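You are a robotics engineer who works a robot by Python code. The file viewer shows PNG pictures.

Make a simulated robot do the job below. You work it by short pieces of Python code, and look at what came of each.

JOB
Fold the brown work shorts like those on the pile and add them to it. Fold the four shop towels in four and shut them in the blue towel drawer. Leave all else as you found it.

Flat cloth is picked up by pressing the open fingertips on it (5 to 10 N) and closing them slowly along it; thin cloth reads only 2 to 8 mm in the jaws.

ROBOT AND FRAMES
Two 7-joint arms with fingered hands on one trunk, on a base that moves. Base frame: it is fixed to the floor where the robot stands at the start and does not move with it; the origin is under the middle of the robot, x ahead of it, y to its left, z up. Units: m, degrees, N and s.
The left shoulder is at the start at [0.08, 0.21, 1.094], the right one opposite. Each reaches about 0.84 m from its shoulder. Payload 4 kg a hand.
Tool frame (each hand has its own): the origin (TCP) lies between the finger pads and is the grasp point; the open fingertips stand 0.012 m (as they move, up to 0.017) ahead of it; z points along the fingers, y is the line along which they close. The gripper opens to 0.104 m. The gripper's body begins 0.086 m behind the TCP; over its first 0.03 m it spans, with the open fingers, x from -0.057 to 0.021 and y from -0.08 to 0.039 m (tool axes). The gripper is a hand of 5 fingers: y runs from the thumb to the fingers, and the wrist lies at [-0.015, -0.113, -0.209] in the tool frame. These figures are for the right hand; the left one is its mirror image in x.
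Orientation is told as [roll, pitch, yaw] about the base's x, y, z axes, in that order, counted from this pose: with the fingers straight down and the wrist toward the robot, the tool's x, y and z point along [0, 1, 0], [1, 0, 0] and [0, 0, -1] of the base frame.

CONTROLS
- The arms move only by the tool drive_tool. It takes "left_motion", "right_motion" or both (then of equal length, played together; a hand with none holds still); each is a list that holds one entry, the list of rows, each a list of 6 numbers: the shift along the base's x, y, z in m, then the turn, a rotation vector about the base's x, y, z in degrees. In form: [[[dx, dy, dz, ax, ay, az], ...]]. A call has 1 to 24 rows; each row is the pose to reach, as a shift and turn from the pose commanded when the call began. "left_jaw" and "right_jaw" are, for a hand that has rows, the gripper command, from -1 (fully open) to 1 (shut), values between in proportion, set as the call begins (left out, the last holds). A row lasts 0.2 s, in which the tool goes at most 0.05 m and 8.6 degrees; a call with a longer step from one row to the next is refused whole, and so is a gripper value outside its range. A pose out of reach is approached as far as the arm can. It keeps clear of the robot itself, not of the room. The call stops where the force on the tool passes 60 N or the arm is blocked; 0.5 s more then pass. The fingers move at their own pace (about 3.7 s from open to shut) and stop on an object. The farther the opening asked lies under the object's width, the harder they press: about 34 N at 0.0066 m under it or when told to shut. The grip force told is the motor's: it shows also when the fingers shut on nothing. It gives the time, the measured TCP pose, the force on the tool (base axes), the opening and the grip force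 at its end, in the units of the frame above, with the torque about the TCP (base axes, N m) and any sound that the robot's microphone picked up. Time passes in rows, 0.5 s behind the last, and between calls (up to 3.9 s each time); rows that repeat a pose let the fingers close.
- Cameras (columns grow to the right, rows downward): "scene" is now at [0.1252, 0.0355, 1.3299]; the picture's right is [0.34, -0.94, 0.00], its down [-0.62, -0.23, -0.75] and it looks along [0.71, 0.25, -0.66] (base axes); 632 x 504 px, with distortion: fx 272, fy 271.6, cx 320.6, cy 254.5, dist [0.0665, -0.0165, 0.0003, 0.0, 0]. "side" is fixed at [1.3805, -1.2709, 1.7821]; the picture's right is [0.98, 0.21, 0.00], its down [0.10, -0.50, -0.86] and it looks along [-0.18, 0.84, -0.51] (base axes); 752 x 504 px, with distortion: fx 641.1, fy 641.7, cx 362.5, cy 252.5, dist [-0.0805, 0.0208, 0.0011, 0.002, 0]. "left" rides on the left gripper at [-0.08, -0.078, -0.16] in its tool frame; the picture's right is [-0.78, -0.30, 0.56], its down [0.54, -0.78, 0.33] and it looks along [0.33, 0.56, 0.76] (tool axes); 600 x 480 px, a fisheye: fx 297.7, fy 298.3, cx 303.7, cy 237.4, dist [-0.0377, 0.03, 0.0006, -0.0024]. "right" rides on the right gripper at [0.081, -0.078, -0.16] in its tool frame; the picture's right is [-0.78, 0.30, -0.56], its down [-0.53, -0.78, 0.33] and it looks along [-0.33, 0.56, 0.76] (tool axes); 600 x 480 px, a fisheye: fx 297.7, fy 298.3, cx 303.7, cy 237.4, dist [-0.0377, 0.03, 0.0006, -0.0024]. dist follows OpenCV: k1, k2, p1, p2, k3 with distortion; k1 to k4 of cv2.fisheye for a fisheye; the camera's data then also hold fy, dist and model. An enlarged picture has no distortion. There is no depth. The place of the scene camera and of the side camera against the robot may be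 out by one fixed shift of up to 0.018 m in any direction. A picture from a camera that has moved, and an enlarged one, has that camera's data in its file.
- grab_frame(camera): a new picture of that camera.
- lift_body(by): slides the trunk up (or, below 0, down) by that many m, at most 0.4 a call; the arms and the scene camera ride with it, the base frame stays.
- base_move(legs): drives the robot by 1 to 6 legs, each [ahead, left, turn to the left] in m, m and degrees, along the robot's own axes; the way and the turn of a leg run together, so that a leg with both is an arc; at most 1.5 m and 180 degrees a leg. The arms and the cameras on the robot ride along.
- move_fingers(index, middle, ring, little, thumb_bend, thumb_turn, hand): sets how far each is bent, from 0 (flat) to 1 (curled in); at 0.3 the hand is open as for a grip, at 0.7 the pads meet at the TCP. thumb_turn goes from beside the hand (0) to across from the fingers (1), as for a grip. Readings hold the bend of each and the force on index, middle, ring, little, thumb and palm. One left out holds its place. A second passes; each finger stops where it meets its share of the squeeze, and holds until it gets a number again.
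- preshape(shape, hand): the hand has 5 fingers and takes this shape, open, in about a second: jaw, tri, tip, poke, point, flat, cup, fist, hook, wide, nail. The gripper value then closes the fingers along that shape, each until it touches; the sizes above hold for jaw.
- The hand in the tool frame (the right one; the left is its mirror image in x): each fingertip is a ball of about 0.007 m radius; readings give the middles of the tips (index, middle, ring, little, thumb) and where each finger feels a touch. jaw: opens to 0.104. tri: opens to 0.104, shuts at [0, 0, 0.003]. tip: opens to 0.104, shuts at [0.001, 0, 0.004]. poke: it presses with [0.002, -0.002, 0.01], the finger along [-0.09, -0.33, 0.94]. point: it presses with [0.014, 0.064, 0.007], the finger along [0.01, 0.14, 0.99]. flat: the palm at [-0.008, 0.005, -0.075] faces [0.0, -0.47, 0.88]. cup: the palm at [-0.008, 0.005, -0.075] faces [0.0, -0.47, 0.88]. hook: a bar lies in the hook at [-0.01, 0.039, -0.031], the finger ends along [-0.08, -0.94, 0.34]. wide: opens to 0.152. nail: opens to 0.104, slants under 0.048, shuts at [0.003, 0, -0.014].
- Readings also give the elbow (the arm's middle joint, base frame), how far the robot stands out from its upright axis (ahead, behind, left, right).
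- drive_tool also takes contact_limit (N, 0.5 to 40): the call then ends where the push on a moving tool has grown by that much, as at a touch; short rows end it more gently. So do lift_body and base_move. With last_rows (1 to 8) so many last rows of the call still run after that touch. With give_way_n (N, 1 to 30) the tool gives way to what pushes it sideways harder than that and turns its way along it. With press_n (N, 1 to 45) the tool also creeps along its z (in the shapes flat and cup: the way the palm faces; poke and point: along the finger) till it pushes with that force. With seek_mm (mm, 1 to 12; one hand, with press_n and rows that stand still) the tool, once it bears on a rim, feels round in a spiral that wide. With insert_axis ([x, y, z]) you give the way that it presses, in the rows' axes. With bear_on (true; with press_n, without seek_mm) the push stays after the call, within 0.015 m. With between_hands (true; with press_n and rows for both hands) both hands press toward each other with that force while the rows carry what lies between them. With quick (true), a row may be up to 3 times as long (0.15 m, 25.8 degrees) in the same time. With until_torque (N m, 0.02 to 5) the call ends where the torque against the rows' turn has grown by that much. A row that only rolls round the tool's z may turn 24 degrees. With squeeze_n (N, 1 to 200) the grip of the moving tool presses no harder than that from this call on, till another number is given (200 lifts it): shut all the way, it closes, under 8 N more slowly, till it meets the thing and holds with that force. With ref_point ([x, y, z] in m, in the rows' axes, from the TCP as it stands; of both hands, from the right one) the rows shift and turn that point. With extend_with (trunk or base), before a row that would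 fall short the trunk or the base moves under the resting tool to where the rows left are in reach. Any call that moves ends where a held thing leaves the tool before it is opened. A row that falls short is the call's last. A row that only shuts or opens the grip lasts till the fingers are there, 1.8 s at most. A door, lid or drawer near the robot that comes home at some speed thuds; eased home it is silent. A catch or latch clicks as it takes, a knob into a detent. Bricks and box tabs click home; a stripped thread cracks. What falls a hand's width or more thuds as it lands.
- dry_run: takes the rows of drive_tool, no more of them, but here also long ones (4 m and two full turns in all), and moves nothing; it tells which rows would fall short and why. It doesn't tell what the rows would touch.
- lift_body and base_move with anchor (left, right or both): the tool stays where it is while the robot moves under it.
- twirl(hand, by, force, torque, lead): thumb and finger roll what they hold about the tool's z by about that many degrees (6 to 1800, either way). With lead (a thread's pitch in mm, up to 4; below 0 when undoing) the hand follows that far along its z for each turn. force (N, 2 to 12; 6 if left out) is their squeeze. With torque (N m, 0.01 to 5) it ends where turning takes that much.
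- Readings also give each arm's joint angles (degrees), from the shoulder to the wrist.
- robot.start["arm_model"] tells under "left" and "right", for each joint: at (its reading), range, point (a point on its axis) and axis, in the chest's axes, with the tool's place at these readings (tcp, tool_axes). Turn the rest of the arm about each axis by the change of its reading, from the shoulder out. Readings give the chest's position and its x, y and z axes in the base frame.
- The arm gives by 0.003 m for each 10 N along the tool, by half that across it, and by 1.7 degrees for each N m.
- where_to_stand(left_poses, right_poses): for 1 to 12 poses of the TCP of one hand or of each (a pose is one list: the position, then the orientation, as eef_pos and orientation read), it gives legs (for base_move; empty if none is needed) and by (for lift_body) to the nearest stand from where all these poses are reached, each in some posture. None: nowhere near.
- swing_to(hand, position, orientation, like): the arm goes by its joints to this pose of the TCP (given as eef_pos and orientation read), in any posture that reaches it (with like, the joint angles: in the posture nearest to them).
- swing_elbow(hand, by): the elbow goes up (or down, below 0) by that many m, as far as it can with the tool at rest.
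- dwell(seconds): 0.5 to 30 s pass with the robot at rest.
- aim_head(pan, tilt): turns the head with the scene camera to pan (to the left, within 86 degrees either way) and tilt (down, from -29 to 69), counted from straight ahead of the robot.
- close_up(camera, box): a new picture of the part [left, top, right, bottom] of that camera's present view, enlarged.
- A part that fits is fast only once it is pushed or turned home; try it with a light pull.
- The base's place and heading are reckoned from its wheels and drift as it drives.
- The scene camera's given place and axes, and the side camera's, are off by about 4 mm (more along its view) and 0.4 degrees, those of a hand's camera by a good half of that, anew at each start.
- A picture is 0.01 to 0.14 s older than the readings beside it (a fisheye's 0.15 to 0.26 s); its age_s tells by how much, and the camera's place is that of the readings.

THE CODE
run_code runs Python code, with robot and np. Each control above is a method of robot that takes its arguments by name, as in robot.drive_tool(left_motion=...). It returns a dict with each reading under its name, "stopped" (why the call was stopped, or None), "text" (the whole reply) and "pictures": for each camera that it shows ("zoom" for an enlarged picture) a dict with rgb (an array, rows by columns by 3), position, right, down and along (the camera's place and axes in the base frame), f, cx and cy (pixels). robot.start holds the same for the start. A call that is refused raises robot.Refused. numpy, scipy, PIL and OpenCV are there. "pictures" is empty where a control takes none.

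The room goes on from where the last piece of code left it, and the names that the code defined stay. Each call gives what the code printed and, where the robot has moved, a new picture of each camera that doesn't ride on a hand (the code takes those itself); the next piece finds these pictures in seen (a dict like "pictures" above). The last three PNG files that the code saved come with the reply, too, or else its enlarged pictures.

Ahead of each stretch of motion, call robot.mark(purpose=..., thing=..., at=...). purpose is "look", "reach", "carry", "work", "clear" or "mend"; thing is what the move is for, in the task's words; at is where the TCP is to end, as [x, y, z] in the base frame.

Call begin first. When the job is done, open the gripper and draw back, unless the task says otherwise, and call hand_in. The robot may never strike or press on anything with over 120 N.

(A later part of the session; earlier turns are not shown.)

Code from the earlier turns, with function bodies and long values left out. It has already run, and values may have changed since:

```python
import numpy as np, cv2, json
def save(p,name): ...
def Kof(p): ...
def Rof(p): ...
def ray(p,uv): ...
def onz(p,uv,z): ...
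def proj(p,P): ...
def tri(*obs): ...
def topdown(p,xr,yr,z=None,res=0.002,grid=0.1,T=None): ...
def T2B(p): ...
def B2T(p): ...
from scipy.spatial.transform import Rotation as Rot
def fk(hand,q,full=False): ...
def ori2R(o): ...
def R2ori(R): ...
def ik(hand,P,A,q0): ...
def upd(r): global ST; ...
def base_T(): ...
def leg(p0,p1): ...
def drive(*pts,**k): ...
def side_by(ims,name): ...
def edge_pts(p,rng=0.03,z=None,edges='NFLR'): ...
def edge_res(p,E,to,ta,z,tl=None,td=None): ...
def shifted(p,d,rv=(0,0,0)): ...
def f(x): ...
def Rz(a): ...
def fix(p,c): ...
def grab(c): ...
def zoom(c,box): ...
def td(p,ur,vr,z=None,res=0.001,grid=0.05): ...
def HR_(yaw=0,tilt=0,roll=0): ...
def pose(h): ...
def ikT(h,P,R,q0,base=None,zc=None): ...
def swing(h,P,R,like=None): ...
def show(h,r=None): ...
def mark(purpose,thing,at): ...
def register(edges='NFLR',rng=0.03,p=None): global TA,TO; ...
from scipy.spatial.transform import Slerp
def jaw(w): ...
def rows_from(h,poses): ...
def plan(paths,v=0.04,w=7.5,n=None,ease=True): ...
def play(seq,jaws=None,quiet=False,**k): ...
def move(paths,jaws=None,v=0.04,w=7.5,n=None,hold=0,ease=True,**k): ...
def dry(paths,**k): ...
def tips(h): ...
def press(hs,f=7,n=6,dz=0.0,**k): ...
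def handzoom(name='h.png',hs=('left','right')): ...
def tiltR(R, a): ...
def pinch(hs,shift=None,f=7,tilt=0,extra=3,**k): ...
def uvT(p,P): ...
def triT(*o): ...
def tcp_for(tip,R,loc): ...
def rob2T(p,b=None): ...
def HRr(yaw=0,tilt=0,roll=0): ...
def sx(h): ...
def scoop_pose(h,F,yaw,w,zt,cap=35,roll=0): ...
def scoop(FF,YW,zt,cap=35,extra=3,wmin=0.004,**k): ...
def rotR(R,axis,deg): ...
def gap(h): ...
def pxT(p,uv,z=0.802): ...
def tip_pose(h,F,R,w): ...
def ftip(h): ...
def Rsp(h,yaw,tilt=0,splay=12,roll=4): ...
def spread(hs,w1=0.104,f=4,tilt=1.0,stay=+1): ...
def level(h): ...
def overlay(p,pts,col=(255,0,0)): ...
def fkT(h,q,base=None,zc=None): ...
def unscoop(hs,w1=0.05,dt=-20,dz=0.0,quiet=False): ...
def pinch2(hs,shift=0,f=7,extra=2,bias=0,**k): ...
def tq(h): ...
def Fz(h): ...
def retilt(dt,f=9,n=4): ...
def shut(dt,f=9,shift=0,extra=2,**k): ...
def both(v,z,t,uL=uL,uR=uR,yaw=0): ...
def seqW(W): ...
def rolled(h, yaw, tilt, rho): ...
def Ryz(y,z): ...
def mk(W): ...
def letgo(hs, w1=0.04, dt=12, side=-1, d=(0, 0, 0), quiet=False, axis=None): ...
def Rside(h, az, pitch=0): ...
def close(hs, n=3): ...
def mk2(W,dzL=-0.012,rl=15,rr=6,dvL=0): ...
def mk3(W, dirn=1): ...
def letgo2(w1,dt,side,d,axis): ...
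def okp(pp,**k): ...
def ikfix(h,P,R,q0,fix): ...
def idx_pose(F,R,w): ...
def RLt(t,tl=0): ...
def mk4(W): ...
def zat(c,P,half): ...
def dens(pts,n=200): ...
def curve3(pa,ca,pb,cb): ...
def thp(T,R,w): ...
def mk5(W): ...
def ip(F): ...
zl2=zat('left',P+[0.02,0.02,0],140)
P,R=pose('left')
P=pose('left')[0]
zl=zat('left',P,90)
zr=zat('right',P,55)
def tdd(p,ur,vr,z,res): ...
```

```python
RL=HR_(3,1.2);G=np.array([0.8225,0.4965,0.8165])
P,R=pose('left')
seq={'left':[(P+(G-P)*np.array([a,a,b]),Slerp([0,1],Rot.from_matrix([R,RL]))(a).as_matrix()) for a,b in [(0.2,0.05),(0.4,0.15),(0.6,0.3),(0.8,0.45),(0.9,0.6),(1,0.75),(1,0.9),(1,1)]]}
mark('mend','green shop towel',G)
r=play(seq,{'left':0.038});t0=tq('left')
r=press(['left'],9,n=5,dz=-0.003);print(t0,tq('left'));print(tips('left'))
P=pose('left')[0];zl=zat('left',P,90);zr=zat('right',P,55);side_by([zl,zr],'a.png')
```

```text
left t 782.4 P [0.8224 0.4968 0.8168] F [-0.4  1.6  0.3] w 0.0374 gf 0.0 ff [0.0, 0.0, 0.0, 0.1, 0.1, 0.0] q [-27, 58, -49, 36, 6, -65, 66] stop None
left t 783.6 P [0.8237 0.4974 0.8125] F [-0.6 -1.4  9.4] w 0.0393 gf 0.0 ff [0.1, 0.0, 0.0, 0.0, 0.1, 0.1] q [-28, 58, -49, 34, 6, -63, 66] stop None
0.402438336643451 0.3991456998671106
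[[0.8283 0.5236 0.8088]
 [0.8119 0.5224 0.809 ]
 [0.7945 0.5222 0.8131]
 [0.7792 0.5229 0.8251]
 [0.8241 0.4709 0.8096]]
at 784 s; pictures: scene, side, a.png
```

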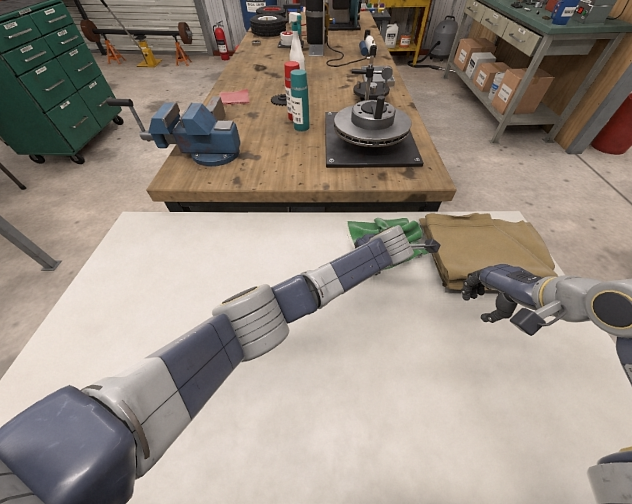

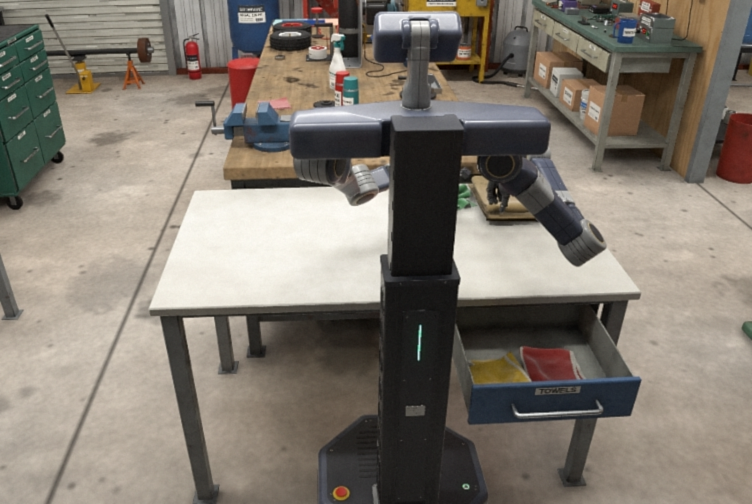

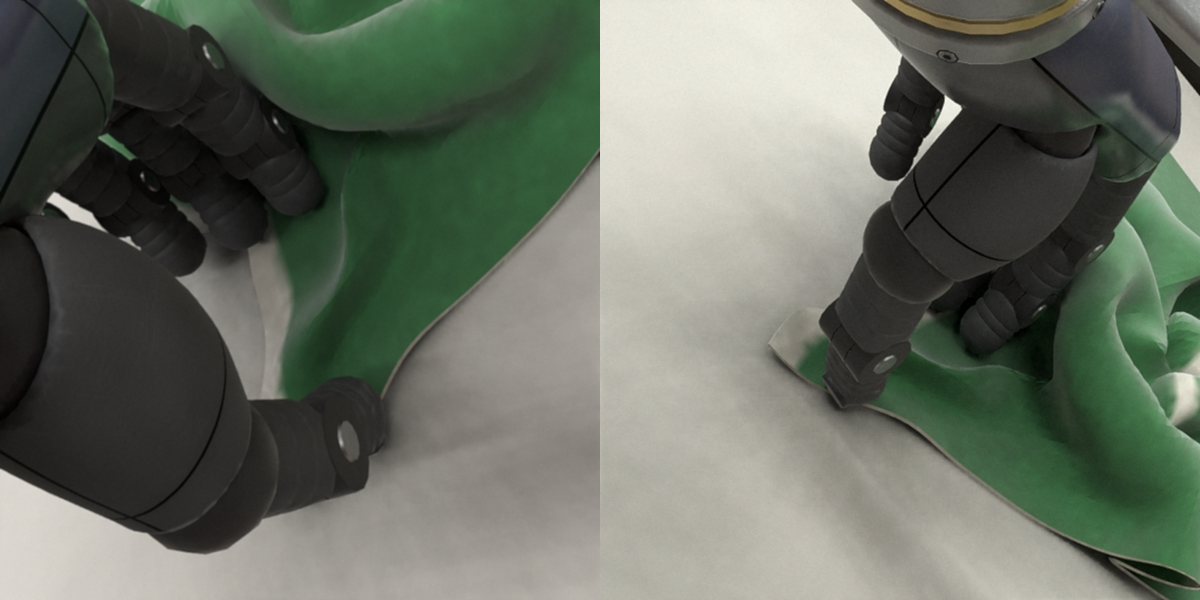

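```python
mark('mend','green shop towel',pose('left')[0])
r=shut({'left':0},9)
P=pose('left')[0];zl=zat('left',P,80);zr=zat('right',P,50);side_by([zl,zr],'a.png');print(tips('left'))
```

```text
left t 787.6 P [0.8242 0.4974 0.8127] F [1.5 1.5 8.8] w 0.0 gf 33.7 ff [0.0, 0.0, 0.1, 0.0, 0.0, 0.0] q [-28, 58, -49, 35, 5, -63, 67] stop None
{'left': (0.0128, 0.0116)}
[[0.8294 0.5009 0.8083]
 [0.8129 0.4988 0.8091]
 [0.7967 0.4963 0.8115]
 [0.7807 0.4971 0.8243]
 [0.8247 0.4878 0.809 ]]
at 788 s; pictures: scene, side, a.png
```

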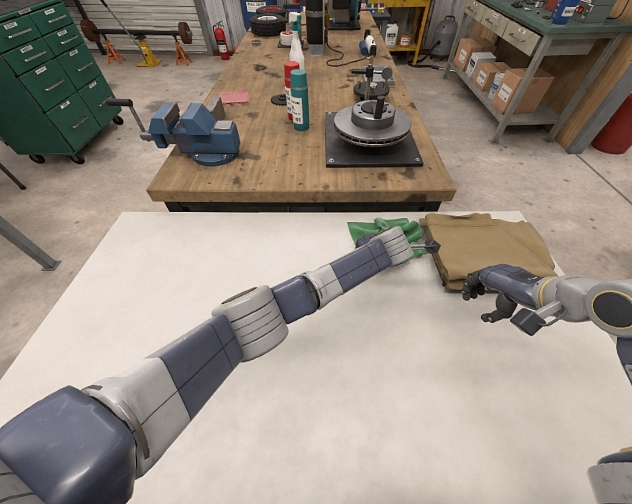

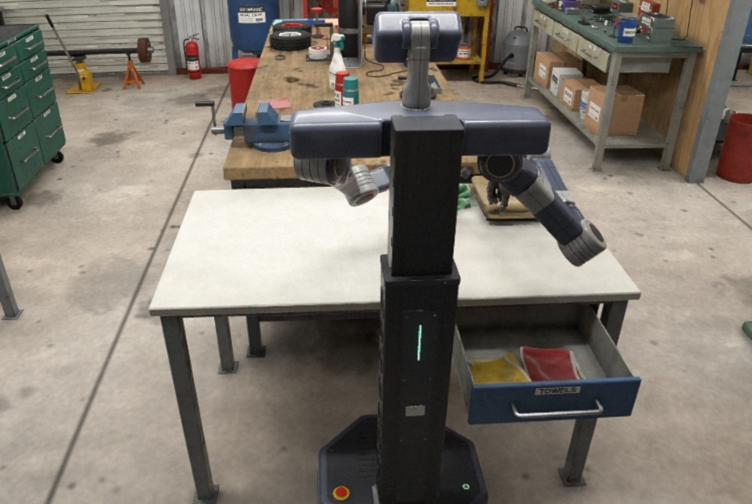

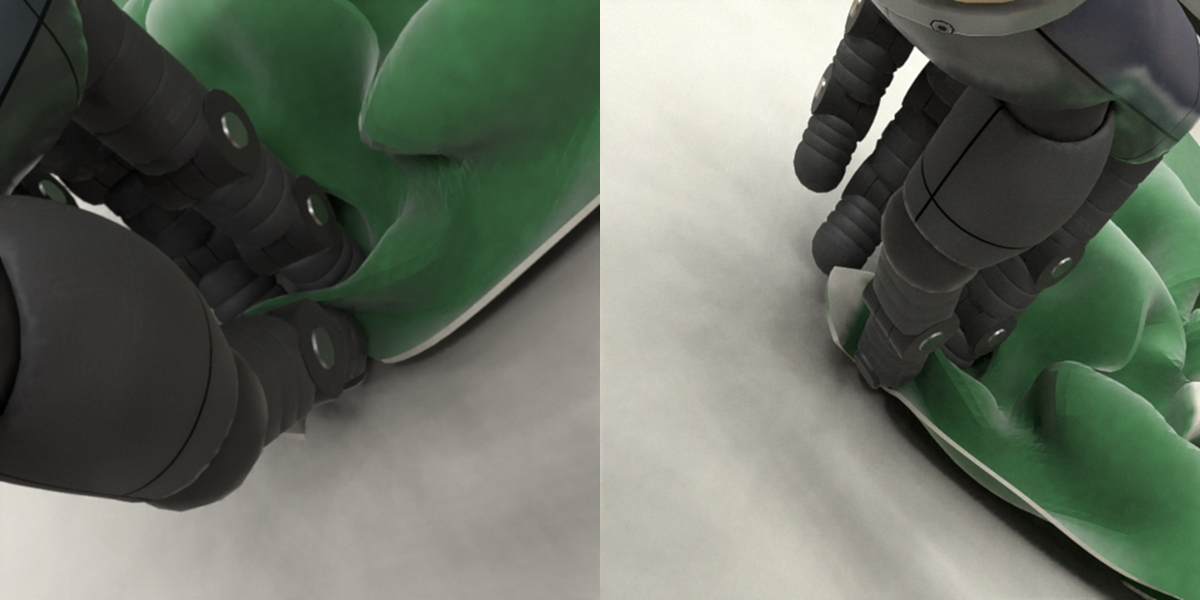

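```python
P,R=pose('left')
pp={'left':[(P+[-0.02,-0.008,0.028],HR_(3,0)),((0.70,0.455,0.852),HR_(8,0)),((0.595,0.43,0.85),HR_(12,0))]}
ok=okp(pp,v=0.028);print(ok)
if ok[0]:
    mark('work','green shop towel',pp['left'][-1][0])
    r=move(pp,v=0.028)
    C=np.array([0.76,0.54,0.81])
    zs=zat('scene',C,85);save(zs,'b.png');zl=grab('left');zr=zat('right',C,130);side_by([zl,zr],'a.png');print(gap('left'))
```

```text
(True, 'every row is in reach')
left t 790.5 P [0.5929 0.4296 0.845 ] F [0.1 1.2 1. ] w 0.0 gf 34.4 ff [0.0, 0.0, 0.0, 0.0, 0.1, 0.0] q [16, 30, -53, 90, -4, -85, 50] stop None
(0.0118, 0.0117)
at 791 s; pictures: scene, side, b.png, a.png
```

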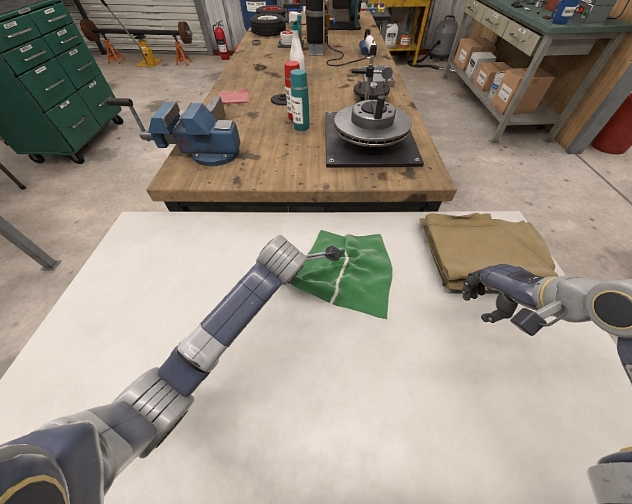

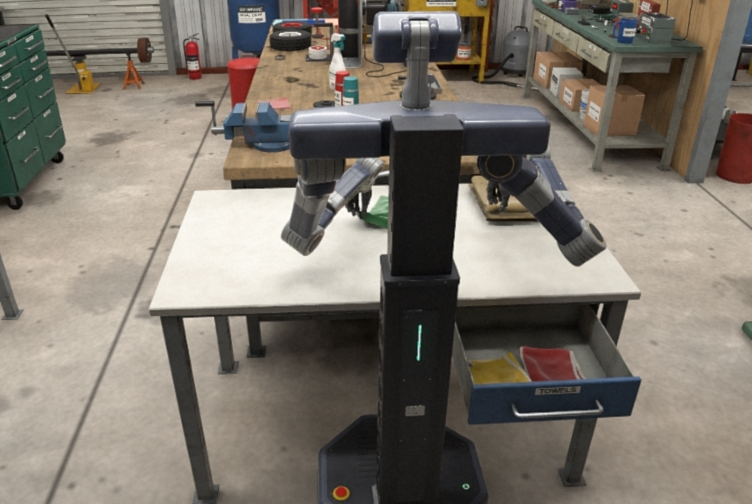

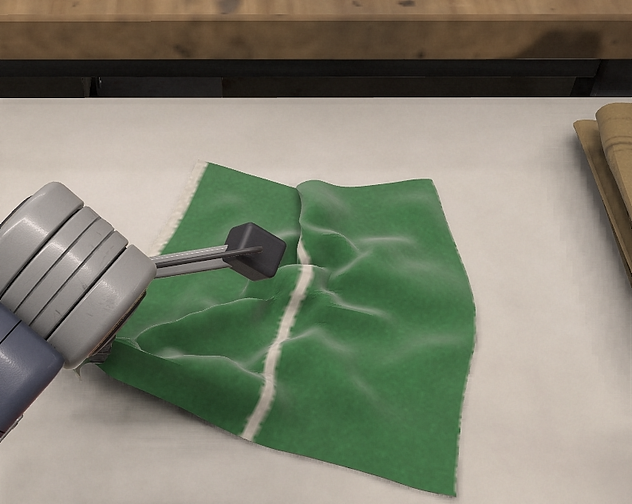

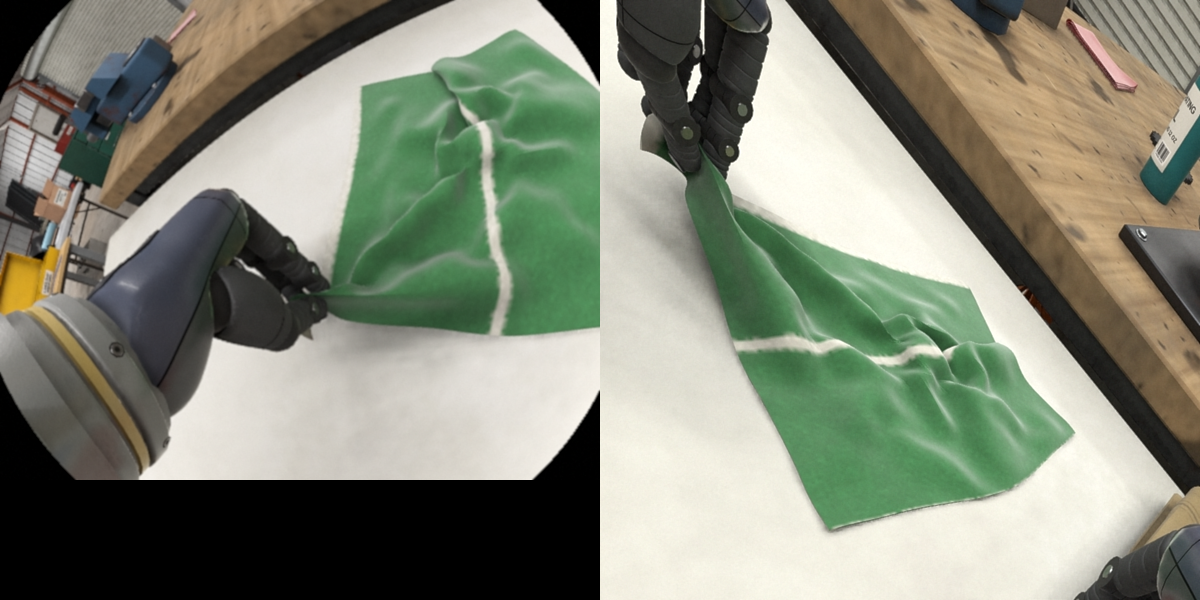

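```python
K=pxT(zs,(456,497),0.802);K2=pxT(zr,(231,530),0.802);print(K,K2)
print('near edge',pxT(zs,(400,485),0.802),pxT(zs,(330,463),0.802),pxT(zr,(200,460),0.802))
print('right edge',pxT(zs,(461,430),0.802),pxT(zs,(468,370),0.802),pxT(zr,(300,515),0.802))
print('far corners',pxT(zs,(206,161),0.802),pxT(zs,(432,179),0.802))
td(zs,(0.55,0.92),(0.30,0.72),z=0.803,res=0.0007).save('a.png')
```

```text
[0.8384 0.3346 0.802 ] [0.8358 0.3325 0.802 ]
near edge [0.802  0.3433 0.802 ] [0.756  0.3598 0.802 ] [0.7856 0.3509 0.802 ]
right edge [0.8496 0.3856 0.802 ] [0.8624 0.4357 0.802 ] [0.8482 0.3797 0.802 ]
far corners [0.6694 0.6512 0.802 ] [0.8624 0.6295 0.802 ]
at 791 s; pictures: a.png
```

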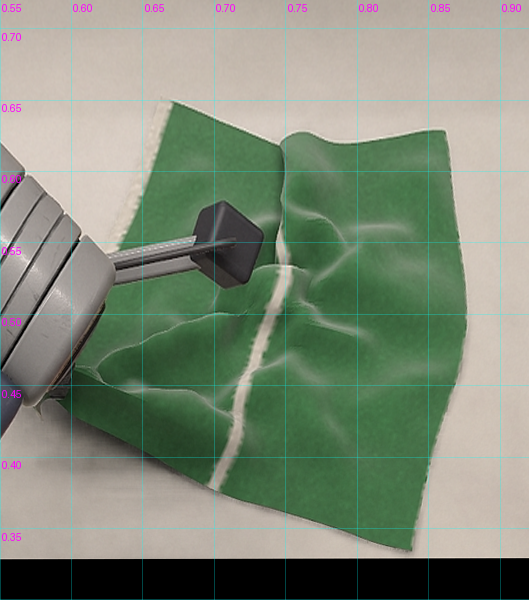

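```python
RR=HR_(-15,0.8);G=np.array([0.8247,0.3725,0.8175])
pp={'right':[((0.88,0.345,0.88),HR_(-3,2)),(G+[0.003,-0.002,0.022],RR),(G,RR)]}
ok=okp(pp,v=0.035);print(ok)
if ok[0]:
    mark('reach','green shop towel',G)
    r=move(pp,{'right':0.039},v=0.035);t0=tq('right')
    r=press(['right'],9,n=5,dz=-0.004);print(t0,tq('right'));print(tips('right'))
    P=pose('right')[0];zl=zat('left',P,70);zr=zat('right',P,90);side_by([zl,zr],'a.png')
```

```text
(True, 'every row is in reach')
right t 792.5 P [0.8237 0.3719 0.8174] F [-0.   0.2 -0.8] w 0.0372 gf 0.1 ff [0.1, 0.0, 0.0, 0.0, 0.0, 0.0] q [54, 23, -87, 104, -6, -80, 52] stop None
right t 793.8 P [0.8243 0.3719 0.8126] F [0.4 0.7 8. ] w 0.039 gf 0.1 ff [0.1, 0.0, 0.0, 0.0, 0.1, 0.0] q [54, 22, -86, 103, -7, -80, 52] stop None
0.060559994989403905 0.3639372534931521
[[0.8252 0.3987 0.8081]
 [0.8422 0.3949 0.8094]
 [0.8571 0.3916 0.813 ]
 [0.8725 0.3879 0.8242]
 [0.8167 0.3464 0.8088]]
at 794 s; pictures: scene, side, a.png
```

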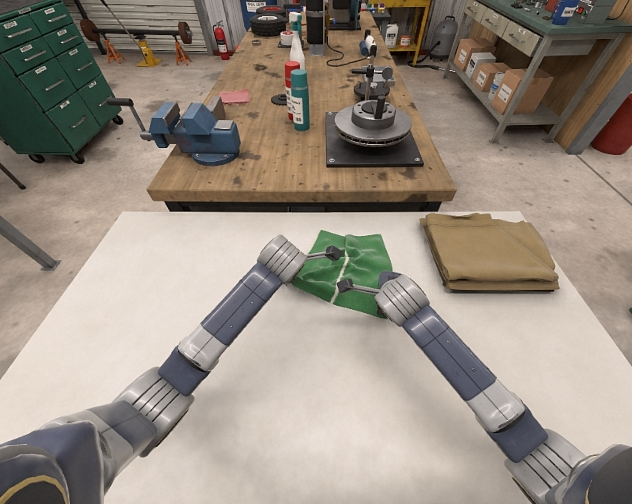

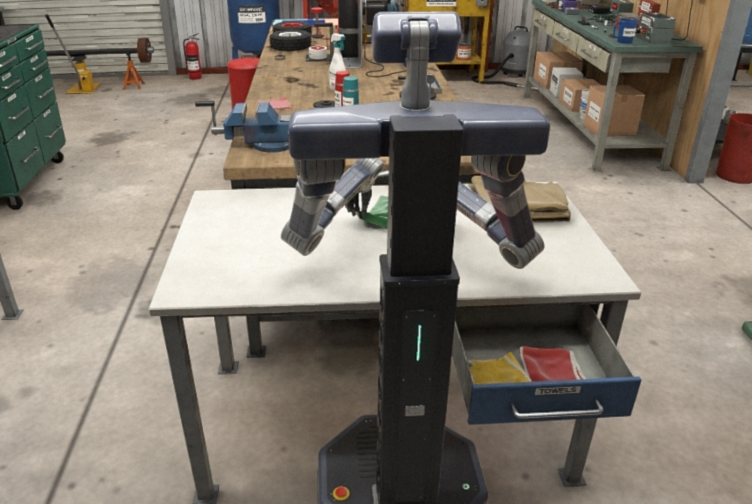

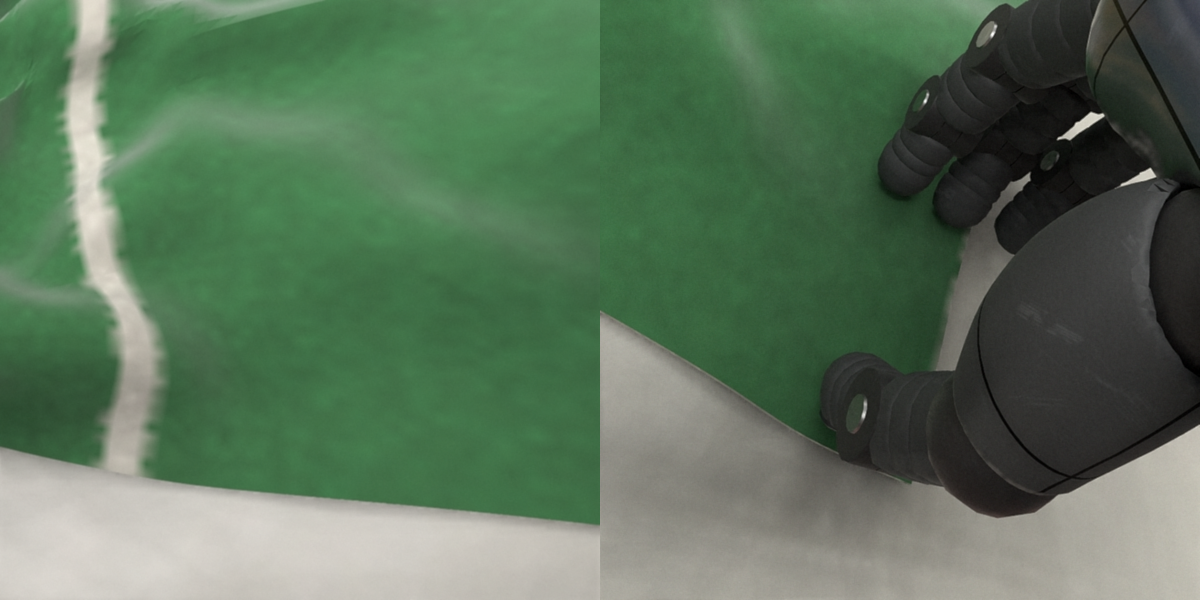

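```python
mark('work','green shop towel',pose('right')[0])
r=shut({'right':-0.5},9)
P=pose('right')[0];zr=zat('right',P,80);zl=grab('left');side_by([zl,zr],'a.png');print(tips('right'))
```

```text
right t 796.1 P [0.8235 0.372  0.8128] F [-1.4  0.5  5.7] w 0.0 gf 34.2 ff [0.0, 0.0, 0.0, 0.1, 0.1, 0.0] q [54, 22, -86, 103, -6, -80, 52] stop None
{'right': (0.0083, 0.0132)}
[[0.817  0.3747 0.8084]
 [0.8329 0.3755 0.8087]
 [0.8494 0.3648 0.8127]
 [0.8649 0.3625 0.8248]
 [0.8231 0.3645 0.81  ]]
at 797 s; pictures: scene, side, a.png
```

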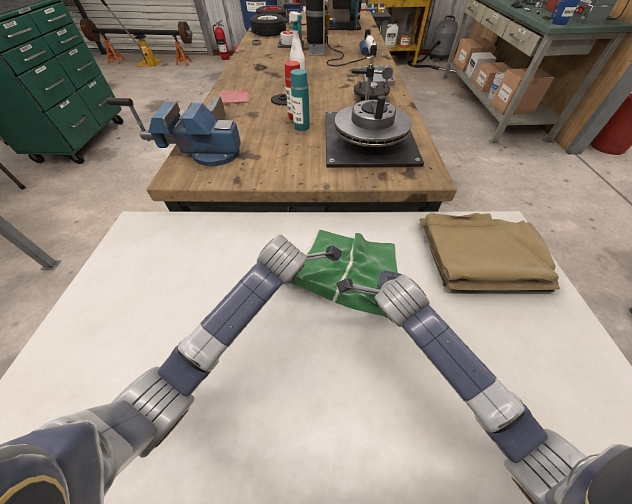

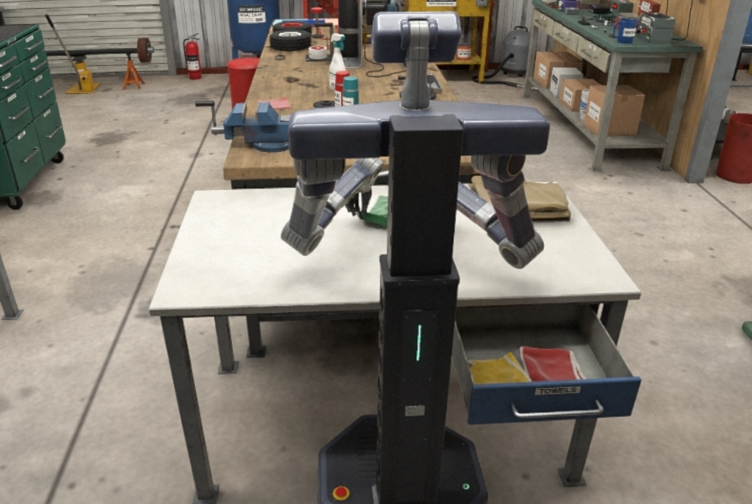

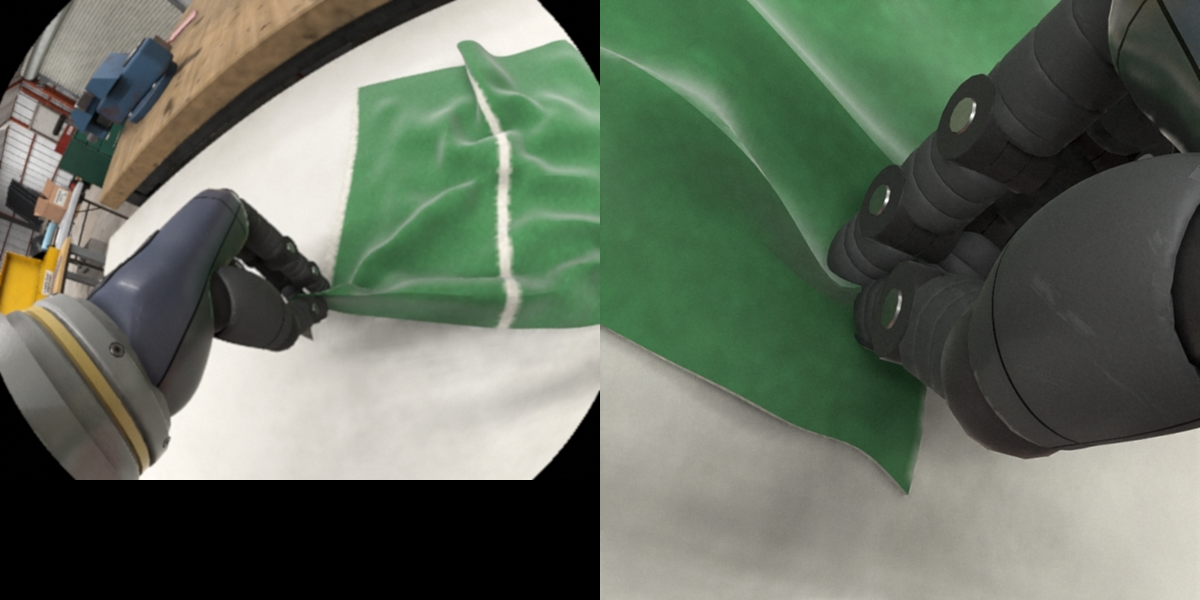

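```python
Pl,Rl=pose('left');Pr,Rr=pose('right')
pp={'left':[(Pl+[0,-0.008,0.012],HR_(8,0))],'right':[(Pr+[0,0,0.04],HR_(-12,0))]}
mark('work','green shop towel',pp['right'][0][0])
r=move(pp,v=0.015)
P=pose('right')[0];zr=zat('right',P,100);zl=grab('left');side_by([zl,zr],'a.png');print(gap('right'))
```

```text
left t 798.1 P [0.5931 0.4225 0.8573] F [-0.4 -0.7  0. ] w 0.0 gf 34.1 ff [0.0, 0.0, 0.0, 0.1, 0.0, 0.1] q [19, 30, -55, 94, -2, -84, 45] stop None
right t 798.1 P [0.824  0.3718 0.8497] F [-0.9  0.3 -2.3] w 0.0 gf 34.1 ff [0.0, 0.0, 0.0, 0.0, 0.0, 0.1] q [51, 27, -81, 108, 0, -86, 48] stop None
(0.0045, 0.0096)
at 798 s; pictures: scene, side, a.png
```

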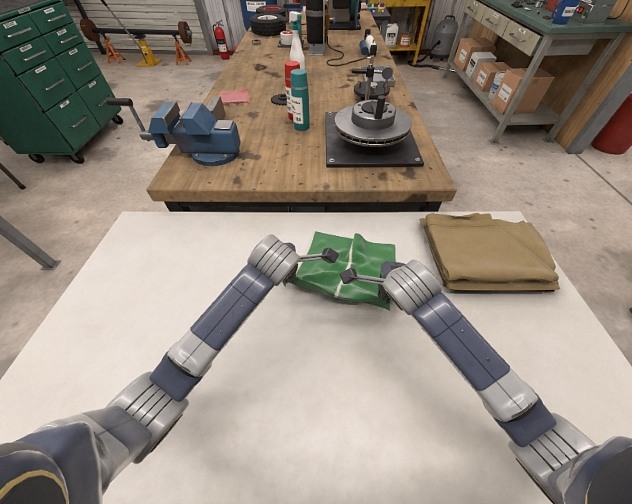

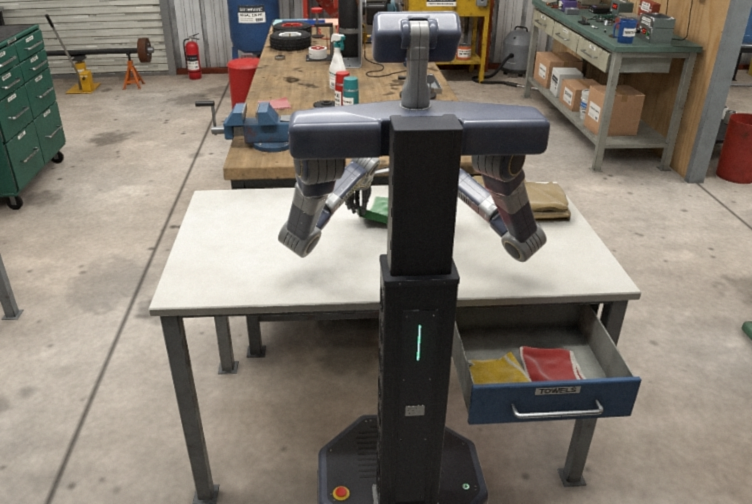

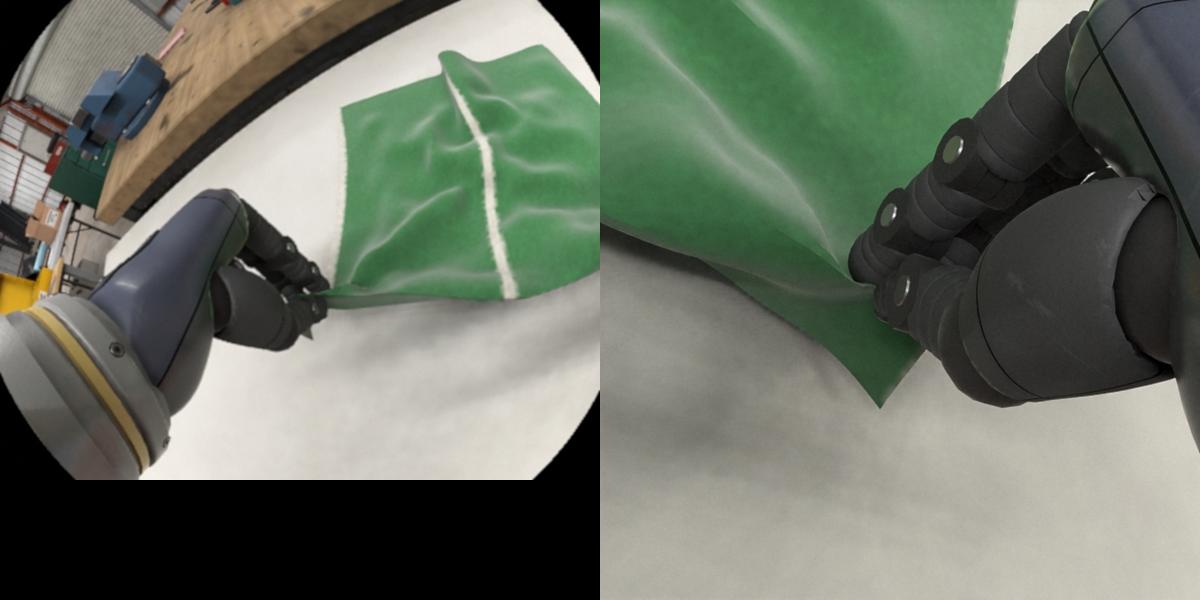

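```python
uL_,uR_=0.569,0.812
pp={'left':[((0.582,0.40,0.92),HR_(4,0)),((0.572,0.36,1.0),HR_(0,3)),((uL_,0.335,1.075),HR_(0,5))],
    'right':[((0.820,0.37,0.92),HR_(-6,0)),((0.814,0.352,1.0),HR_(0,3)),((uR_,0.335,1.075),HR_(0,5))]}
ok=okp(pp,v=0.028);print(ok)
if ok[0]:
    mark('work','green shop towel',pp['right'][-1][0])
    r=move(pp,v=0.028)
```

```text
(True, 'every row is in reach')
left t 800.9 P [0.5691 0.3353 1.0747] F [-0.6  0.9 -1.6] w 0.0 gf 34.2 ff [0.0, 0.0, 0.0, 0.0, 0.0, 0.0] q [29, 68, -59, 124, 39, -115, 61] stop None
right t 800.9 P [0.8114 0.3357 1.0749] F [ 1.3 -1.1 -1. ] w 0.0 gf 33.8 ff [0.0, 0.1, 0.2, 0.0, 0.0, 0.1] q [35, 65, -56, 126, 39, -116, 55] stop None
at 801 s; pictures: scene, side
```

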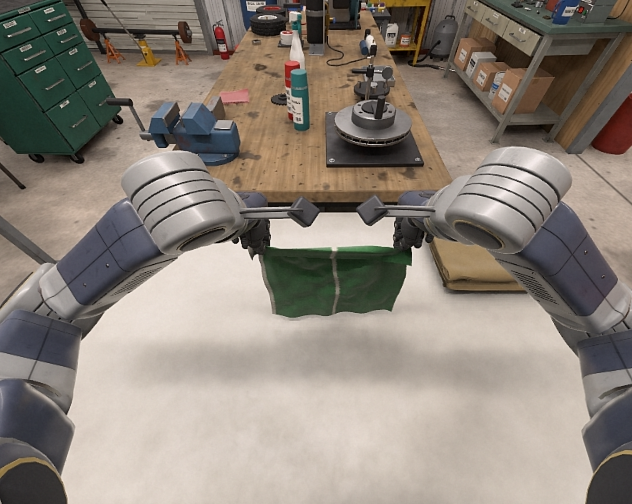

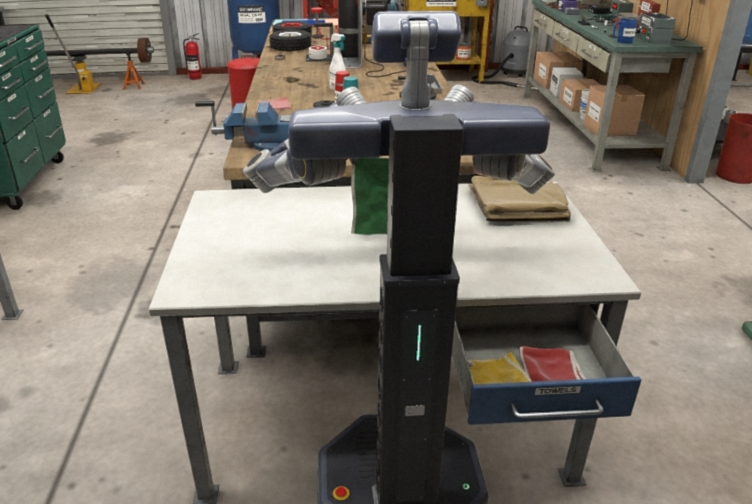

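```python
C=np.array([0.69,0.335,0.96])
zs=zat('scene',C,115);zr=grab('right');zl=grab('left')
side_by([zl,zr],'a.png');side_by([zs],'b.png')
```

```text
at 804 s; pictures: a.png, b.png
```

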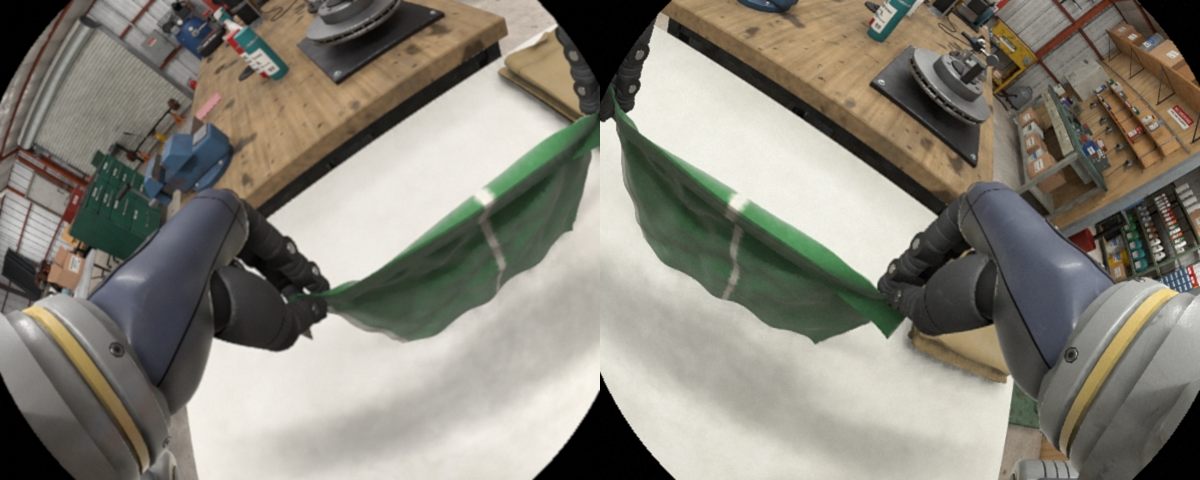

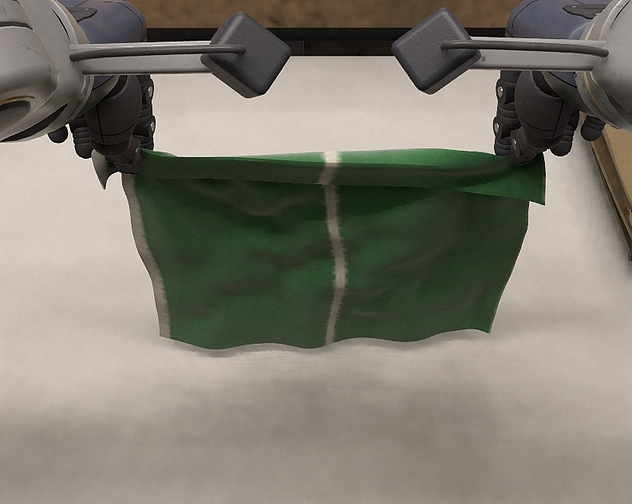

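```python
print('BL',triT((zs,(160,336)),(zl,(405,342))))
print('BR',triT((zs,(490,333)),(zr,(215,344)),(zl,(572,229))))
print('BM',triT((zs,(327,344)),(zl,(497,291)),(zr,(126,298))))
print('lip R',triT((zs,(546,205)),(zr,(289,339))))
print('lip L',triT((zs,(107,190)),(zl,(313,339))))
zl=zat('left',np.array([0.68,0.335,1.05]),110);zr=zat('right',np.array([0.70,0.335,1.05]),110);side_by([zl,zr],'a.png')
zd=zat('side',np.array([0.60,0.335,0.95]),70);save(zd,'b.png')
```

```text
BL (array([0.5579, 0.3323, 0.8364]), array([0.0014, 0.0014]))
BR (array([0.8421, 0.3386, 0.8287]), array([0.0029, 0.0013, 0.0021]))
BM (array([0.7021, 0.3347, 0.8164]), array([0.0007, 0.0021, 0.0017]))
lip R (array([0.833 , 0.316 , 1.0445]), array([0.0019, 0.0019]))
lip L (array([0.5615, 0.3051, 1.0745]), array([0.0005, 0.0005]))
at 804 s; pictures: a.png, b.png
```

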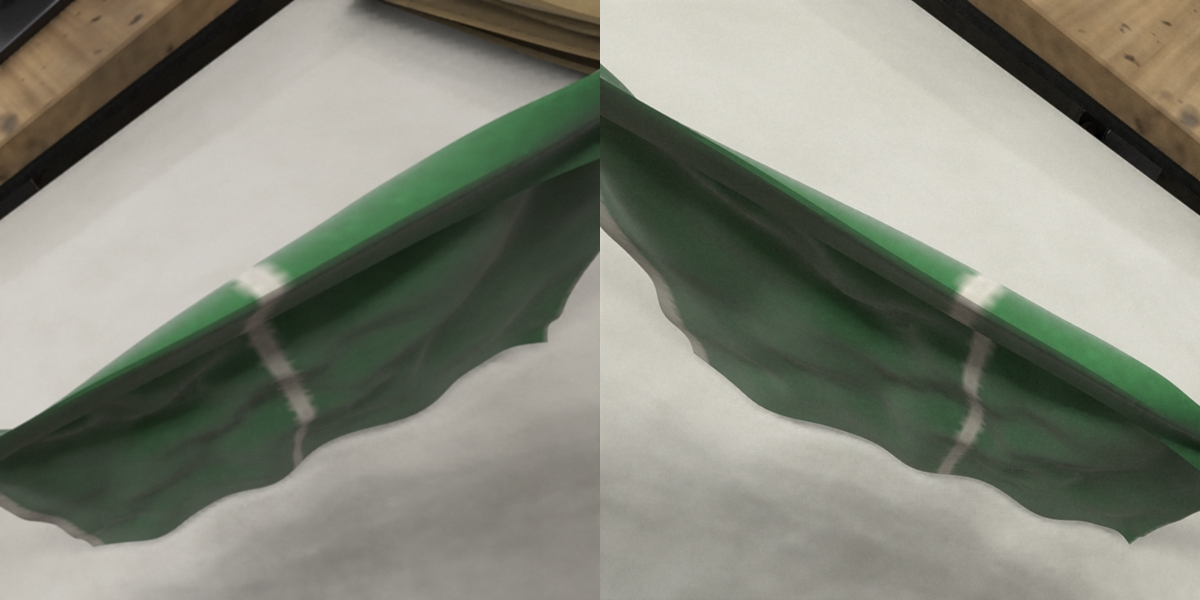

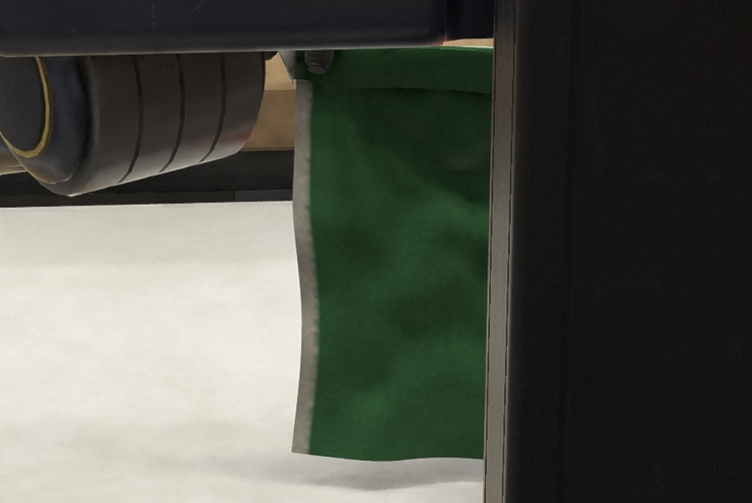

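```python
def mk6(W): return {'left':[((uL_,v_,z-0.005),HR_(0,t)) for v_,z,t in W],'right':[((uR_,v_,z),HR_(0,t)) for v_,z,t in W]}
W=[(0.348,1.062,4),(0.40,1.012,-2),(0.48,0.95,-8),(0.555,0.905,-8)]
pp=mk6(W);ok=okp(pp,v=0.025);print(ok)
if ok[0]:
    mark('work','green shop towel',pp['right'][-1][0])
    r=move(pp,v=0.025)
    C=np.array([0.70,0.44,0.82])
    zs=zat('scene',C,95);save(zs,'b.png');td(zs,(0.50,0.92),(0.28,0.62),z=0.803,res=0.0006).save('a.png')
```

```text
(True, 'every row is in reach')
left t 806.6 P [0.5689 0.5546 0.9001] F [ 1.3  0.9 -0.5] w 0.0 gf 34.0 ff [0.0, 0.0, 0.0, 0.0, 0.0, 0.0] q [17, 67, -68, 59, 41, -72, 38] stop None
right t 806.6 P [0.8119 0.5546 0.9048] F [-1.6 -0.   0.3] w 0.0 gf 34.3 ff [0.0, 0.0, 0.0, 0.0, 0.0, 0.0] q [21, 65, -65, 61, 40, -73, 34] stop None
at 807 s; pictures: scene, side, b.png, a.png
```

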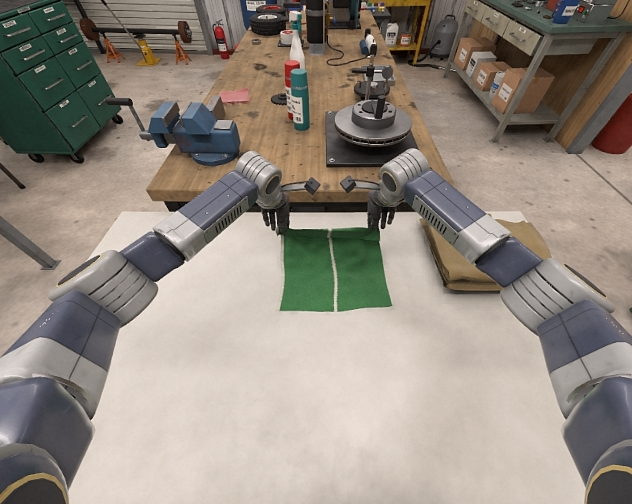

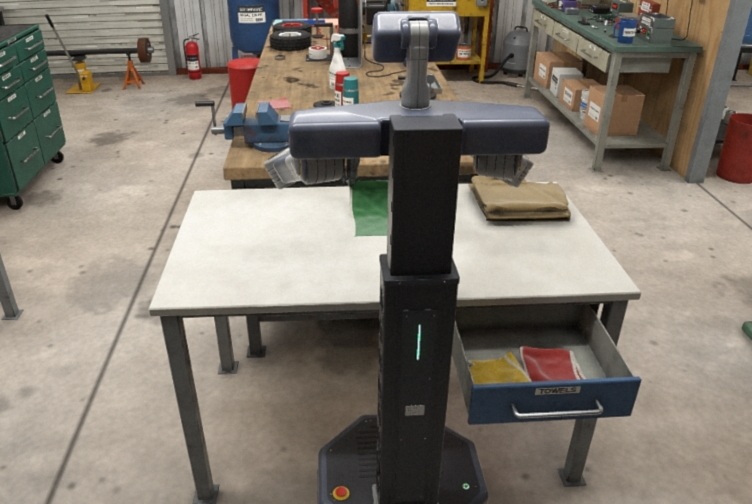

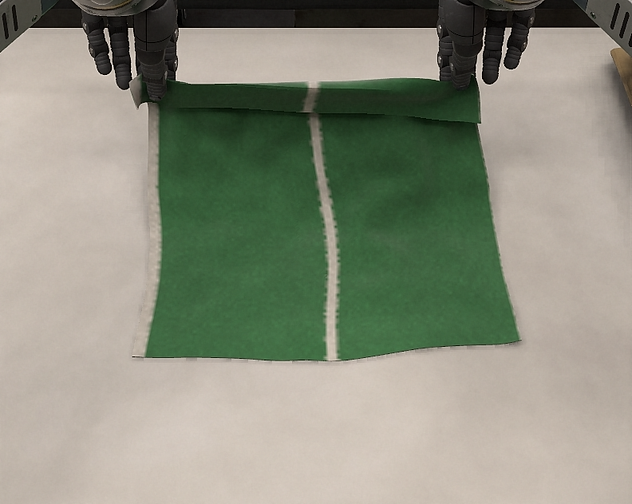

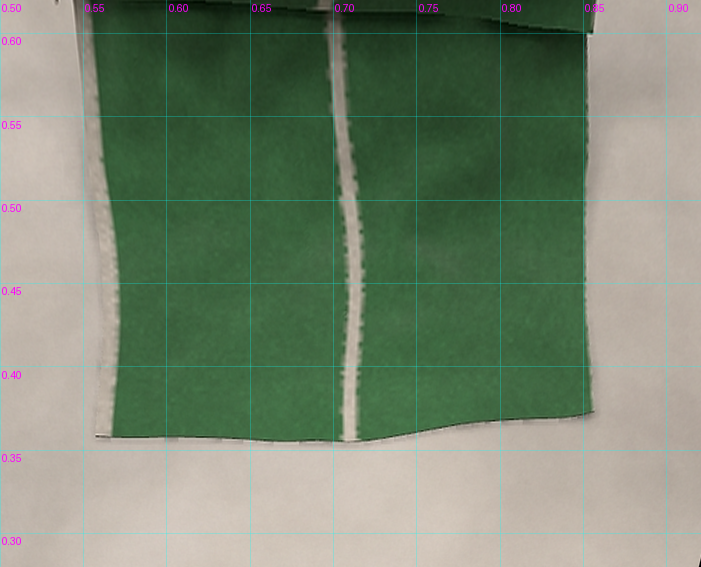

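```python
TLf=[(0.573,0.505,0.905,-12),(0.577,0.455,0.888,-20),(0.580,0.418,0.858,-27),(0.580,0.407,0.842,-30)]
TR=[(0.817,0.508,0.908,-12),(0.823,0.462,0.89,-20),(0.826,0.426,0.86,-27),(0.827,0.415,0.845,-30)]
pp={'left':[((u,v,z),HR_(0,t)) for u,v,z,t in TLf],'right':[((u,v,z),HR_(0,t)) for u,v,z,t in TR]}
ok=okp(pp,v=0.022);print(ok)
if ok[0]:
    mark('work','green shop towel',pp['right'][-1][0])
    r=move(pp,v=0.022)
    C=np.array([0.70,0.43,0.82])
    zs=zat('scene',C,90);save(zs,'b.png');zl=grab('left');zr=grab('right');side_by([zl,zr],'a.png');save(zat('side',np.array([0.60,0.42,0.83]),35),'c.png')
```

```text
(True, 'every row is in reach')
left t 808.9 P [0.5807 0.4067 0.842 ] F [ 3.   0.8 -0.3] w 0.0 gf 33.8 ff [0.0, 0.0, 0.0, 0.1, 0.1, 0.0] q [23, 57, -72, 73, 49, -89, 42] stop None
right t 808.9 P [0.8267 0.4141 0.8446] F [-3.3 -0.3  0. ] w 0.0 gf 34.1 ff [0.1, 0.0, 0.0, 0.0, 0.0, 0.0] q [30, 56, -70, 74, 48, -91, 35] stop None
at 809 s; pictures: scene, side, b.png, a.png, c.png
```

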